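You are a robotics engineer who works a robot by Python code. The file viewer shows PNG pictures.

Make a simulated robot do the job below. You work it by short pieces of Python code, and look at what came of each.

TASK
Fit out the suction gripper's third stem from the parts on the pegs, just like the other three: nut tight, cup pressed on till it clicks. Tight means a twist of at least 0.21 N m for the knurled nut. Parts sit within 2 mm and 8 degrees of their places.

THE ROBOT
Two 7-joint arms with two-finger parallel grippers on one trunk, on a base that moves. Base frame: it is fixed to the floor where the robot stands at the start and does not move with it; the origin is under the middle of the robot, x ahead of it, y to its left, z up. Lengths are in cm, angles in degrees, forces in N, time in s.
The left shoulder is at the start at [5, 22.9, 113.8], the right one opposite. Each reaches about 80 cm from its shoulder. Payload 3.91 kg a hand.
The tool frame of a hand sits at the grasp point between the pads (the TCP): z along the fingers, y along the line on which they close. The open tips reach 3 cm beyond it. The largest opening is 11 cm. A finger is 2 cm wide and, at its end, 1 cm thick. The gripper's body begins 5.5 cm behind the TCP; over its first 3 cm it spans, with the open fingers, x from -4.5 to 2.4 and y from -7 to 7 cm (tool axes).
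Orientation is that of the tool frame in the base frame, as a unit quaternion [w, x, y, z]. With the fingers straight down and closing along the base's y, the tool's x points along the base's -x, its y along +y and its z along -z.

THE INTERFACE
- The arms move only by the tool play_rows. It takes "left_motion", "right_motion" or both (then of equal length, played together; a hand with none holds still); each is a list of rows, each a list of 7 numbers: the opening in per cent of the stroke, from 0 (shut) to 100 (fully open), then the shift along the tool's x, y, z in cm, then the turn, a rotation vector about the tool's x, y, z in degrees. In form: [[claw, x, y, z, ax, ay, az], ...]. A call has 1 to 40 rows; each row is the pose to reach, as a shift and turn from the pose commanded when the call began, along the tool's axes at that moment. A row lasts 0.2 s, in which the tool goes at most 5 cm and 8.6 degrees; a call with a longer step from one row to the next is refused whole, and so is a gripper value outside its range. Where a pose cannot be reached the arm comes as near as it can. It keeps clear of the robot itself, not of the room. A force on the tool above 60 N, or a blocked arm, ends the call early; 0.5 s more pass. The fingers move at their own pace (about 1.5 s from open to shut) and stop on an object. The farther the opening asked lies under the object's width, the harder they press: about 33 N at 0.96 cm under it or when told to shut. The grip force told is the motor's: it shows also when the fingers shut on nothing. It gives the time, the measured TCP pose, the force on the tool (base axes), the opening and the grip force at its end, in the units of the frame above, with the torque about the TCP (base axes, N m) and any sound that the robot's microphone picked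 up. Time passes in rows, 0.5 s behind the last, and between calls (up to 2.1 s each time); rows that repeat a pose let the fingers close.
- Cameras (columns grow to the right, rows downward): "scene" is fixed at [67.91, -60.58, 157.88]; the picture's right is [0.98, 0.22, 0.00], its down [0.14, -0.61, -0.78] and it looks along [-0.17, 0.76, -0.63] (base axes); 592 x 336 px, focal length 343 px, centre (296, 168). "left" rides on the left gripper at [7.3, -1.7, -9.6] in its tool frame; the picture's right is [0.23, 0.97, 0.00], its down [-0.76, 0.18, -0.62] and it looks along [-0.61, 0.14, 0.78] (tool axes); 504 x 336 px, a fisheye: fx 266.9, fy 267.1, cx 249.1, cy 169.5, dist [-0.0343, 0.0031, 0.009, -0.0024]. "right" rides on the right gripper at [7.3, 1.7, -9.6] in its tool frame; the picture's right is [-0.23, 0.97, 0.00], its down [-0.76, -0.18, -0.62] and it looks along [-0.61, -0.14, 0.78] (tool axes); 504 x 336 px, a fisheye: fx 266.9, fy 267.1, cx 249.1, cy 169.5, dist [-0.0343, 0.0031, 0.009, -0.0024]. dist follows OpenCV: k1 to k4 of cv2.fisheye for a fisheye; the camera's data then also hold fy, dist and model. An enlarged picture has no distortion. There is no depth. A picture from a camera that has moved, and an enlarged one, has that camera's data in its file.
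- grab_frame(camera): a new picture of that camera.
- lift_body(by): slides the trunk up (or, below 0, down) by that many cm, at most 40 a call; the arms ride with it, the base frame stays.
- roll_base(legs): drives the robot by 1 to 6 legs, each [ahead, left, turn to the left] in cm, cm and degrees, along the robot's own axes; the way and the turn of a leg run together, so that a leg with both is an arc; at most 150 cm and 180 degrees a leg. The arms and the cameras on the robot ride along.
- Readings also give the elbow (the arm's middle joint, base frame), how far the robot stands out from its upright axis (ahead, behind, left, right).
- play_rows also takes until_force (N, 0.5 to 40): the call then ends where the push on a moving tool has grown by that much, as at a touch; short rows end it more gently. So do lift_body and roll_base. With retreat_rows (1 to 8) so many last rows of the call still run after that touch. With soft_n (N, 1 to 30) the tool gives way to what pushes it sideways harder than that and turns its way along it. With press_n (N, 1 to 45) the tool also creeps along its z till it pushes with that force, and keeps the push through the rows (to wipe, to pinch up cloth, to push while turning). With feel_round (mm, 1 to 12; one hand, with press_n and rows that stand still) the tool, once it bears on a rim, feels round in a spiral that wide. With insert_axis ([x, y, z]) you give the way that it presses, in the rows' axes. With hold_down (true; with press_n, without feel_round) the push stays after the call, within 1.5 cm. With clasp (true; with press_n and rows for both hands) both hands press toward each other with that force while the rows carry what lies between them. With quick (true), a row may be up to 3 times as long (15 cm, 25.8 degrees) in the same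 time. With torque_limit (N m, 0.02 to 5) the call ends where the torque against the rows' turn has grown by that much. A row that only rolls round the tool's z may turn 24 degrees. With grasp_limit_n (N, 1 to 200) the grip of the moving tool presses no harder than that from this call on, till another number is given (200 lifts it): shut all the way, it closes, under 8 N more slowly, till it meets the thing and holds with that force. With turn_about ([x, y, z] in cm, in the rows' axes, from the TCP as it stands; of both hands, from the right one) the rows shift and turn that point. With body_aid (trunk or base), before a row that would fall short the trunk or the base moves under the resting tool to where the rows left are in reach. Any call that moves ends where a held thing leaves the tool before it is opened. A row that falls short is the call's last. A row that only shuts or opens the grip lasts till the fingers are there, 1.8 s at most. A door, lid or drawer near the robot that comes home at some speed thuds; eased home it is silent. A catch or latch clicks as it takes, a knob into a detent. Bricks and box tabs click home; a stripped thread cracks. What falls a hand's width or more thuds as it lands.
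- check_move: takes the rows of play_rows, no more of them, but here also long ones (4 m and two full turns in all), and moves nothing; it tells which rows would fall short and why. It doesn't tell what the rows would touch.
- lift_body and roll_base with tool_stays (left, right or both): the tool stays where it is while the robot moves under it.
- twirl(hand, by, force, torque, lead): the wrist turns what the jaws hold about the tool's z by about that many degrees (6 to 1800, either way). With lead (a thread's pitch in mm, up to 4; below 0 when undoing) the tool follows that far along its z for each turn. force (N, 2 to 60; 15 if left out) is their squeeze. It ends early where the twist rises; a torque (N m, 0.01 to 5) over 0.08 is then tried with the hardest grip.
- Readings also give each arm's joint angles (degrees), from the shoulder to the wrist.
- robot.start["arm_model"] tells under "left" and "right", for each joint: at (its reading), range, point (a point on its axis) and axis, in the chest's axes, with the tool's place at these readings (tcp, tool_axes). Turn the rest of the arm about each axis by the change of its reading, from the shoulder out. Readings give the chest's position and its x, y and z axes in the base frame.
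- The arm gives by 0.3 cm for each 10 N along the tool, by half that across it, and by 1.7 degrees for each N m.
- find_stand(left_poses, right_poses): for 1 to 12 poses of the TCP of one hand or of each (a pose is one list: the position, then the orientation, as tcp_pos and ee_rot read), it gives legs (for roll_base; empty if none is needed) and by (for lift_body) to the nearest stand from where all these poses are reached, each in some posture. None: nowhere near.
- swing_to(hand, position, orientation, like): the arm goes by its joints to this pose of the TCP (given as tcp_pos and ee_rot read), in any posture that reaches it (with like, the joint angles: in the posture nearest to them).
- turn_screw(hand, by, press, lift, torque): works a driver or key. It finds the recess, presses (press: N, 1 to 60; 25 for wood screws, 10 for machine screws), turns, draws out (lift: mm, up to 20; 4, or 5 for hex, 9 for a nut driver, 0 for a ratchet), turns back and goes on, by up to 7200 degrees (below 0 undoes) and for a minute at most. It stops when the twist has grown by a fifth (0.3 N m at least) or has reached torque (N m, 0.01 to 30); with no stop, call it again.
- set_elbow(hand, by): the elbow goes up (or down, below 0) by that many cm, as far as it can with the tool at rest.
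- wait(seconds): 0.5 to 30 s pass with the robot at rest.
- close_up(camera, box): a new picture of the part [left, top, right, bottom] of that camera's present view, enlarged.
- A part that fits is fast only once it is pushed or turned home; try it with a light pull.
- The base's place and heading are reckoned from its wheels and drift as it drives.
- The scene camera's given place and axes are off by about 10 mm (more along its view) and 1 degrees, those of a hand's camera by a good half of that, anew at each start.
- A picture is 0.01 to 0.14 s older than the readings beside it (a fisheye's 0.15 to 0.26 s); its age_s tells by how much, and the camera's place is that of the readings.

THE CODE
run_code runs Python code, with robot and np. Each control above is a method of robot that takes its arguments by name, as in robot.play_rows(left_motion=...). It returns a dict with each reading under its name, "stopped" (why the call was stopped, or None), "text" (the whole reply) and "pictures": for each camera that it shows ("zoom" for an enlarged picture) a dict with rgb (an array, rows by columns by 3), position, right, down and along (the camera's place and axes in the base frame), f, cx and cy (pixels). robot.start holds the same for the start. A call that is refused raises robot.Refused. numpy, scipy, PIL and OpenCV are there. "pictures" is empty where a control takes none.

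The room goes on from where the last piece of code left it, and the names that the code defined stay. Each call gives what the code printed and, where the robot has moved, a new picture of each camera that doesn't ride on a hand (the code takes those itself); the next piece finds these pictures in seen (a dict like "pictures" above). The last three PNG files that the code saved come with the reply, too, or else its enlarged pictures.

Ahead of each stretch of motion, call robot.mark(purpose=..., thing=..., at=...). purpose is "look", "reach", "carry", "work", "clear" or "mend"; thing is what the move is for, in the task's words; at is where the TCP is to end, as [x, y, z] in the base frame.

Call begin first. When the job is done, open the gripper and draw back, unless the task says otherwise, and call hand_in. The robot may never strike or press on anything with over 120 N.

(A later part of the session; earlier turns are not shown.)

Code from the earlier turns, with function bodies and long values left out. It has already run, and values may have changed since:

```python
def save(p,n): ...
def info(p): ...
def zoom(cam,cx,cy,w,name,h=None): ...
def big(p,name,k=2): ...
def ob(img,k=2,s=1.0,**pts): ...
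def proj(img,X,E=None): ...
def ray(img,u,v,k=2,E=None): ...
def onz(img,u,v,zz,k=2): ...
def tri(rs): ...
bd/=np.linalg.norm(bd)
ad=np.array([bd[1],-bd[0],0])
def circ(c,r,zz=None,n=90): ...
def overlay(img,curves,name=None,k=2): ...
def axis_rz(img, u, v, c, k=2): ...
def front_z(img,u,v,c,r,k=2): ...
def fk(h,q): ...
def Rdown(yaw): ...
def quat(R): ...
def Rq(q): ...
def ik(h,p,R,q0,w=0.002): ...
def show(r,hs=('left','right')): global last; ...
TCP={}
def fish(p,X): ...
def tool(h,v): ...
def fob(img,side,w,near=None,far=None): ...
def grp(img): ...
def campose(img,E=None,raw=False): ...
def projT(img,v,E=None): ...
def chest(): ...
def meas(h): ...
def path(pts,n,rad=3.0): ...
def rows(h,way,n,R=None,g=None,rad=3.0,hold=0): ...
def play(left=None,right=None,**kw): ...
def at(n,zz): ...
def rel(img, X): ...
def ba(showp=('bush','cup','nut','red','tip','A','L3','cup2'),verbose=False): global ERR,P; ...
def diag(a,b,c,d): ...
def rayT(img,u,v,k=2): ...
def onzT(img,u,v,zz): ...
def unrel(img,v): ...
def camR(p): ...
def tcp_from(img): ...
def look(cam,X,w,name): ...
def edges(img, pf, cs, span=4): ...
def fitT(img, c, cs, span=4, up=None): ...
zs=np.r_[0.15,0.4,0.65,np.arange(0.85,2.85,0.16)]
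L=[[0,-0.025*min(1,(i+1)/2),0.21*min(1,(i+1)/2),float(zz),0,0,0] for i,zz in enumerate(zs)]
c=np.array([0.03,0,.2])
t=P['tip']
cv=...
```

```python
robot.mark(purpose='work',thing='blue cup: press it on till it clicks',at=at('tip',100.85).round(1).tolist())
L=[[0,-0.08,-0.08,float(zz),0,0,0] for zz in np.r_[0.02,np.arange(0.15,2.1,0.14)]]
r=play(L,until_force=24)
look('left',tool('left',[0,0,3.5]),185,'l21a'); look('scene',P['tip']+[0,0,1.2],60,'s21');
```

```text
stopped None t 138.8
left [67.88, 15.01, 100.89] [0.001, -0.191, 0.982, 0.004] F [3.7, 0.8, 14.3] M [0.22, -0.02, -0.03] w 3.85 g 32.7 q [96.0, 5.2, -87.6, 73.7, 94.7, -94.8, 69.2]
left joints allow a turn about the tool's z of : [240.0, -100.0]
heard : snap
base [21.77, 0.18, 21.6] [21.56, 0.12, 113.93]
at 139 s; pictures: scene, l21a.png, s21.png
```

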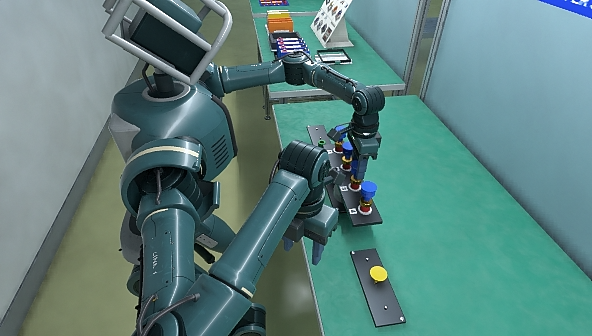

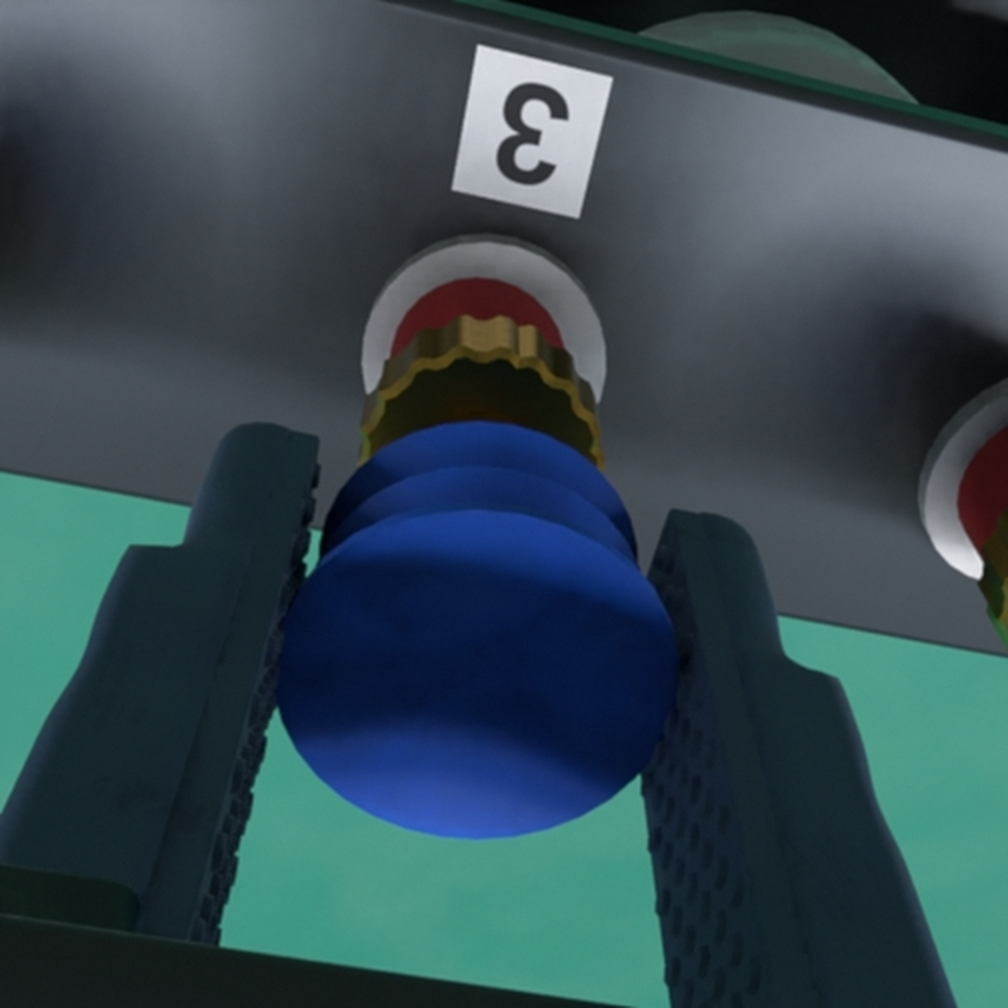

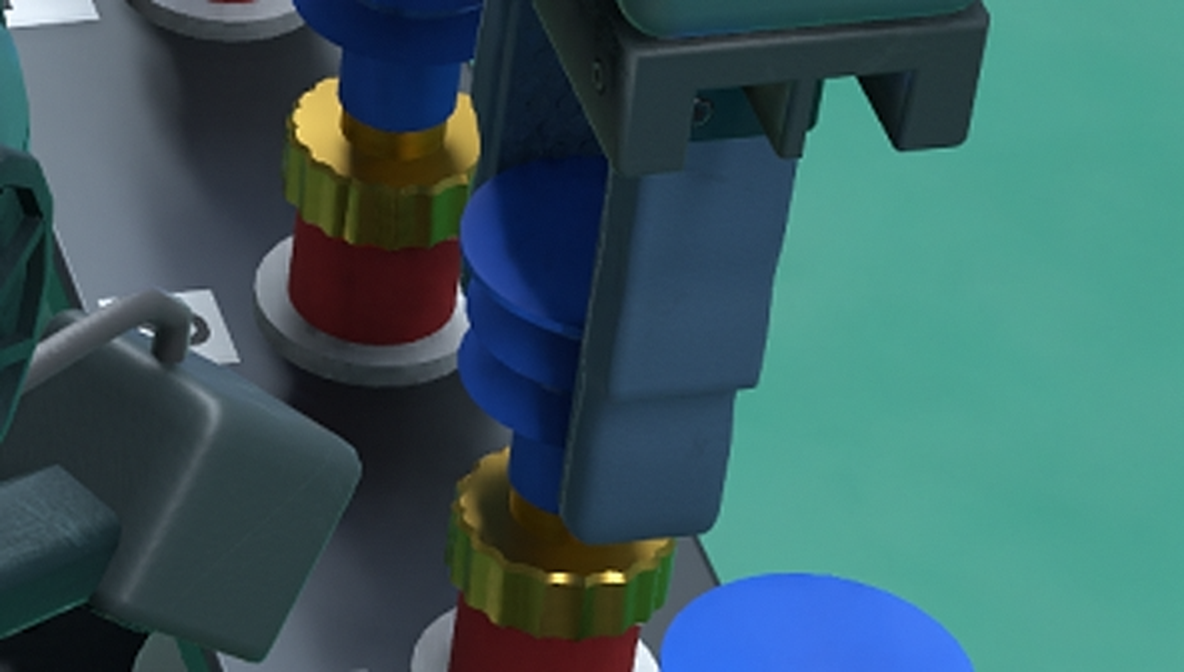

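```python
robot.mark(purpose='work',thing='blue cup: light pull to check that it holds',at=at('tip',100.95).round(1).tolist())
L=[[0,0,0,float(zz),0,0,0] for zz in [-.3,-.65,-.9,-1.05,-1.05,-1.05,-1.05]]
r=play(L)
```

```text
stopped None t 140.3
left [67.89, 15.01, 100.89] [-0.001, -0.191, 0.982, 0.002] F [4.3, -1.8, -4.7] M [0.5, 0.14, 0.03] w 3.85 g 33.0 q [96.0, 5.2, -87.4, 73.9, 94.8, -94.9, 69.2]
left_mean force : [3.37, -0.07, -5.31]
right_mean force : [-0.31, -0.21, -0.13]
left joints allow a turn about the tool's z of : [240.0, -100.0]
base [21.77, 0.18, 21.6] [21.75, 0.11, 114.05]
at 140 s; pictures: scene
```

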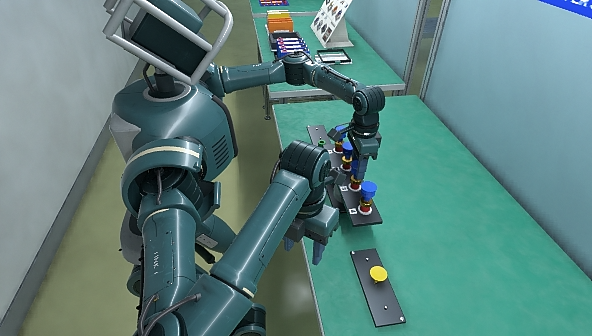

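```python
p0,_=meas('left'); tg=at('tip',113)-10*ad+10*bd
L=[[54.,0,0,0,0,0,0]]+rows('left',[[p0[0],p0[1],110],tg],13,None,g=54,rad=4)
print(robot.check_move(left_motion=L)['text'])
robot.mark(purpose='clear',thing='blue cup',at=tg.round(1).tolist())
play(L)
look('scene',at('tip',97)+2*bd,150,'s22'); look('left',at('tip',97),190,'l22'); look('scene',at('tip',97),70,'s22b');
```

```text
every row is in reach
stopped None t 144.6
left [54.75, 20.57, 113.34] [-0.001, -0.192, 0.981, -0.001] F [-0.5, 0.3, -0.5] M [0.04, 0.02, -0.01] w 5.95 g 0.0 q [113.4, 26.6, -83.5, 102.2, 114.6, -101.4, 79.6]
left joints allow a turn about the tool's z of : [250.0, -130.0]
base [21.77, 0.18, 21.6] [21.65, 0.14, 113.95]
at 145 s; pictures: scene, s22.png, l22.png, s22b.png
```

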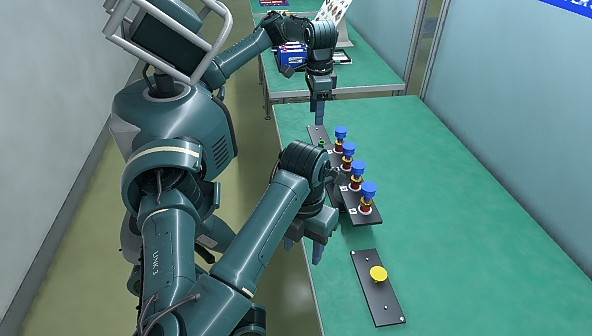

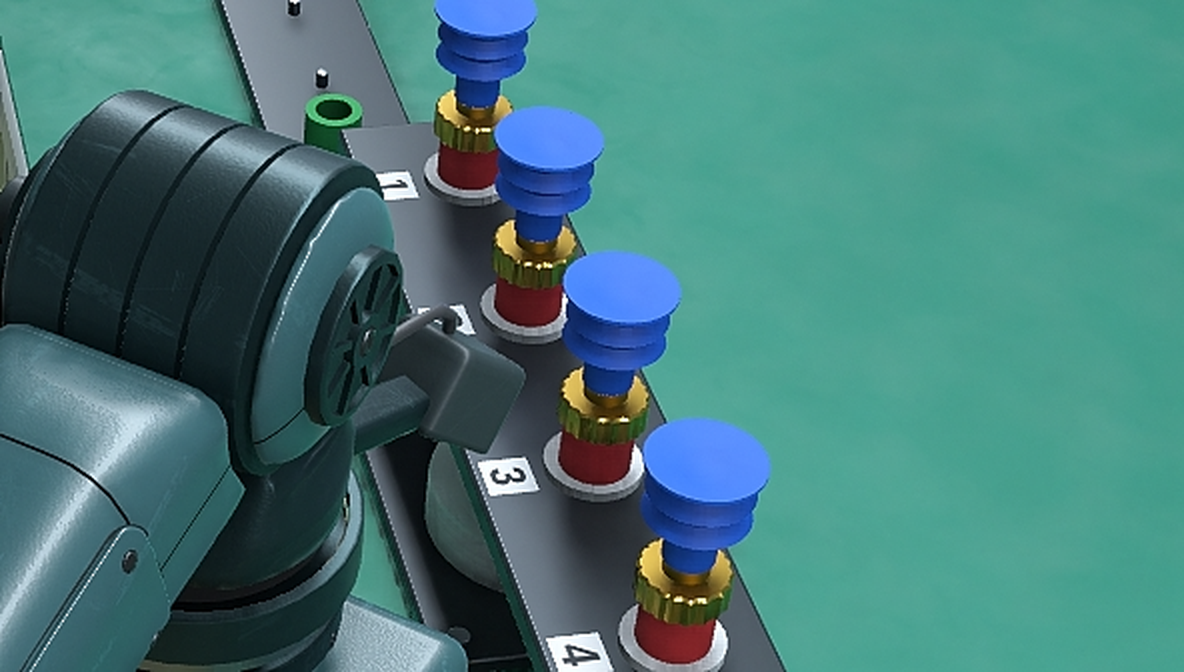

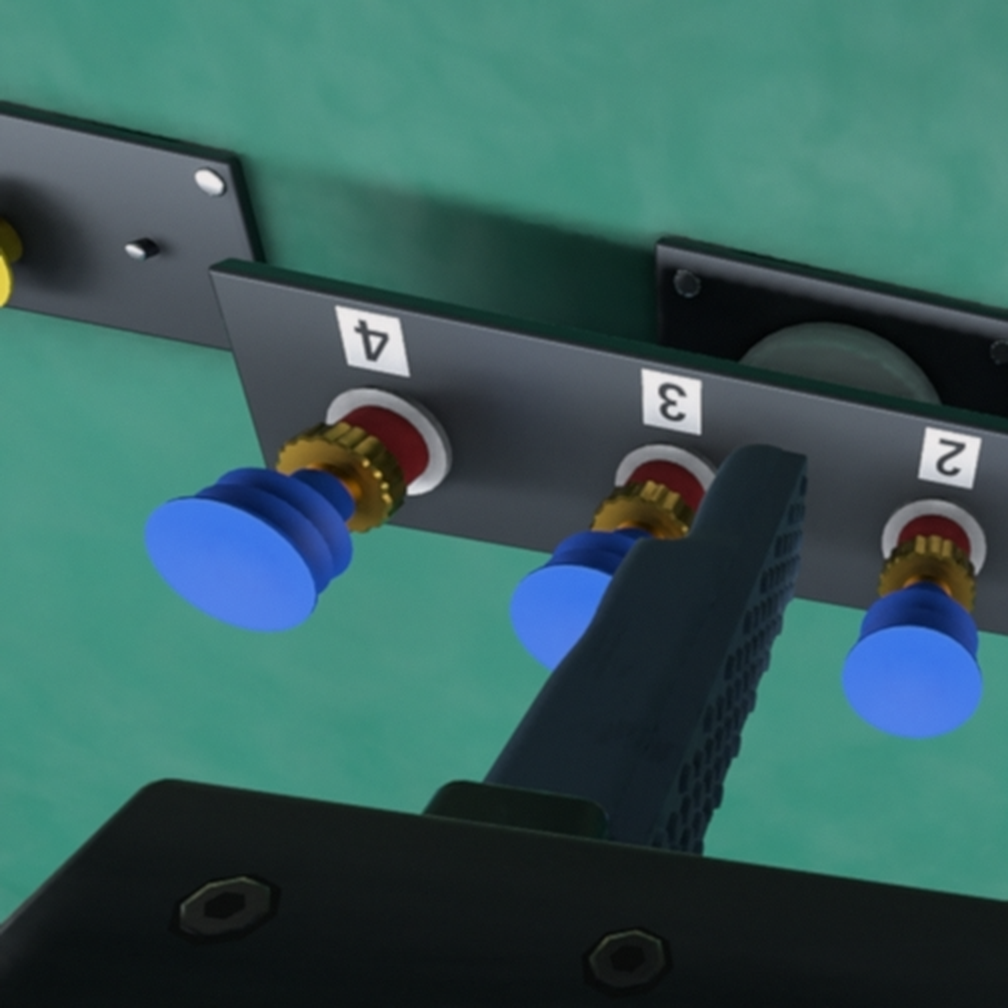

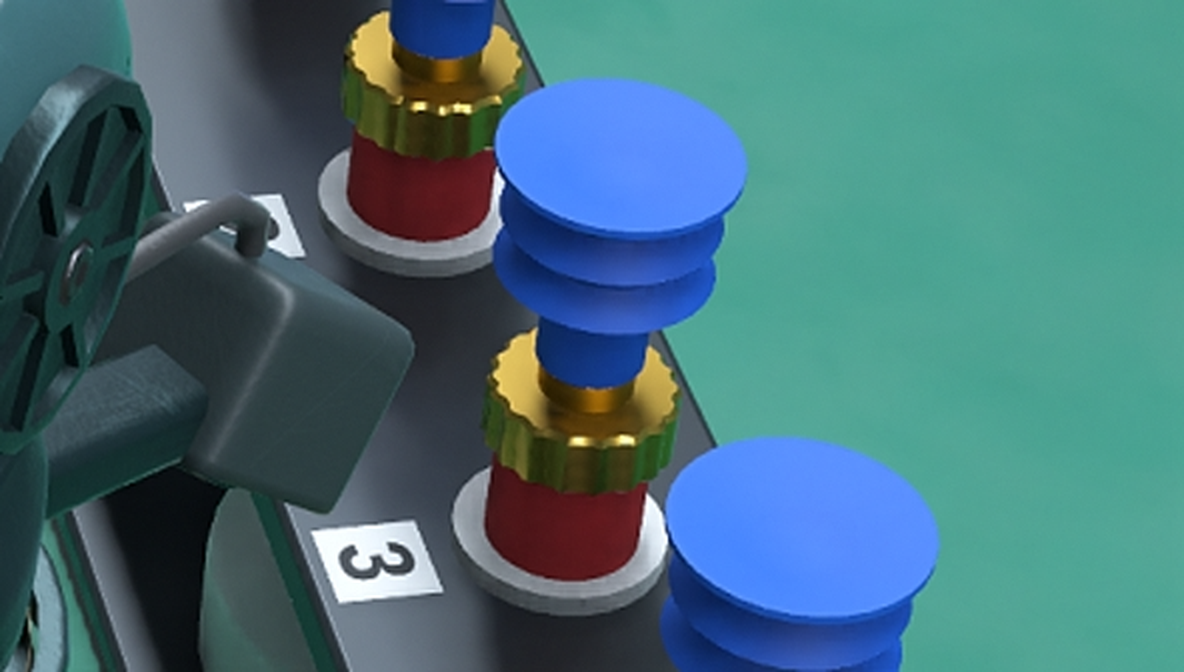

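```python
print('cup3',axis_rz('s22b',621,157,P['tip']),'cup4',axis_rz('s22b',803,528,P['cup4']),'cup2',axis_rz('s22',549,138,P['cup2']))
print('spares',onz('s22',333,108,P['green'][2])-P['green'],onz('scene0',378.5,273,P['yel'][2],1)-P['yel'])
```

```text
cup3 (np.float64(0.025), np.float64(100.72)) cup4 (np.float64(0.018), np.float64(100.69)) cup2 (np.float64(0.0), np.float64(100.78))
spares [-0.03996138  0.10970913  0.        ] [-0.0625942   0.12095847  0.        ]
at 145 s; pictures: none, as the robot has not moved
```

Request:
hand_in()

```text
Handed in.
```

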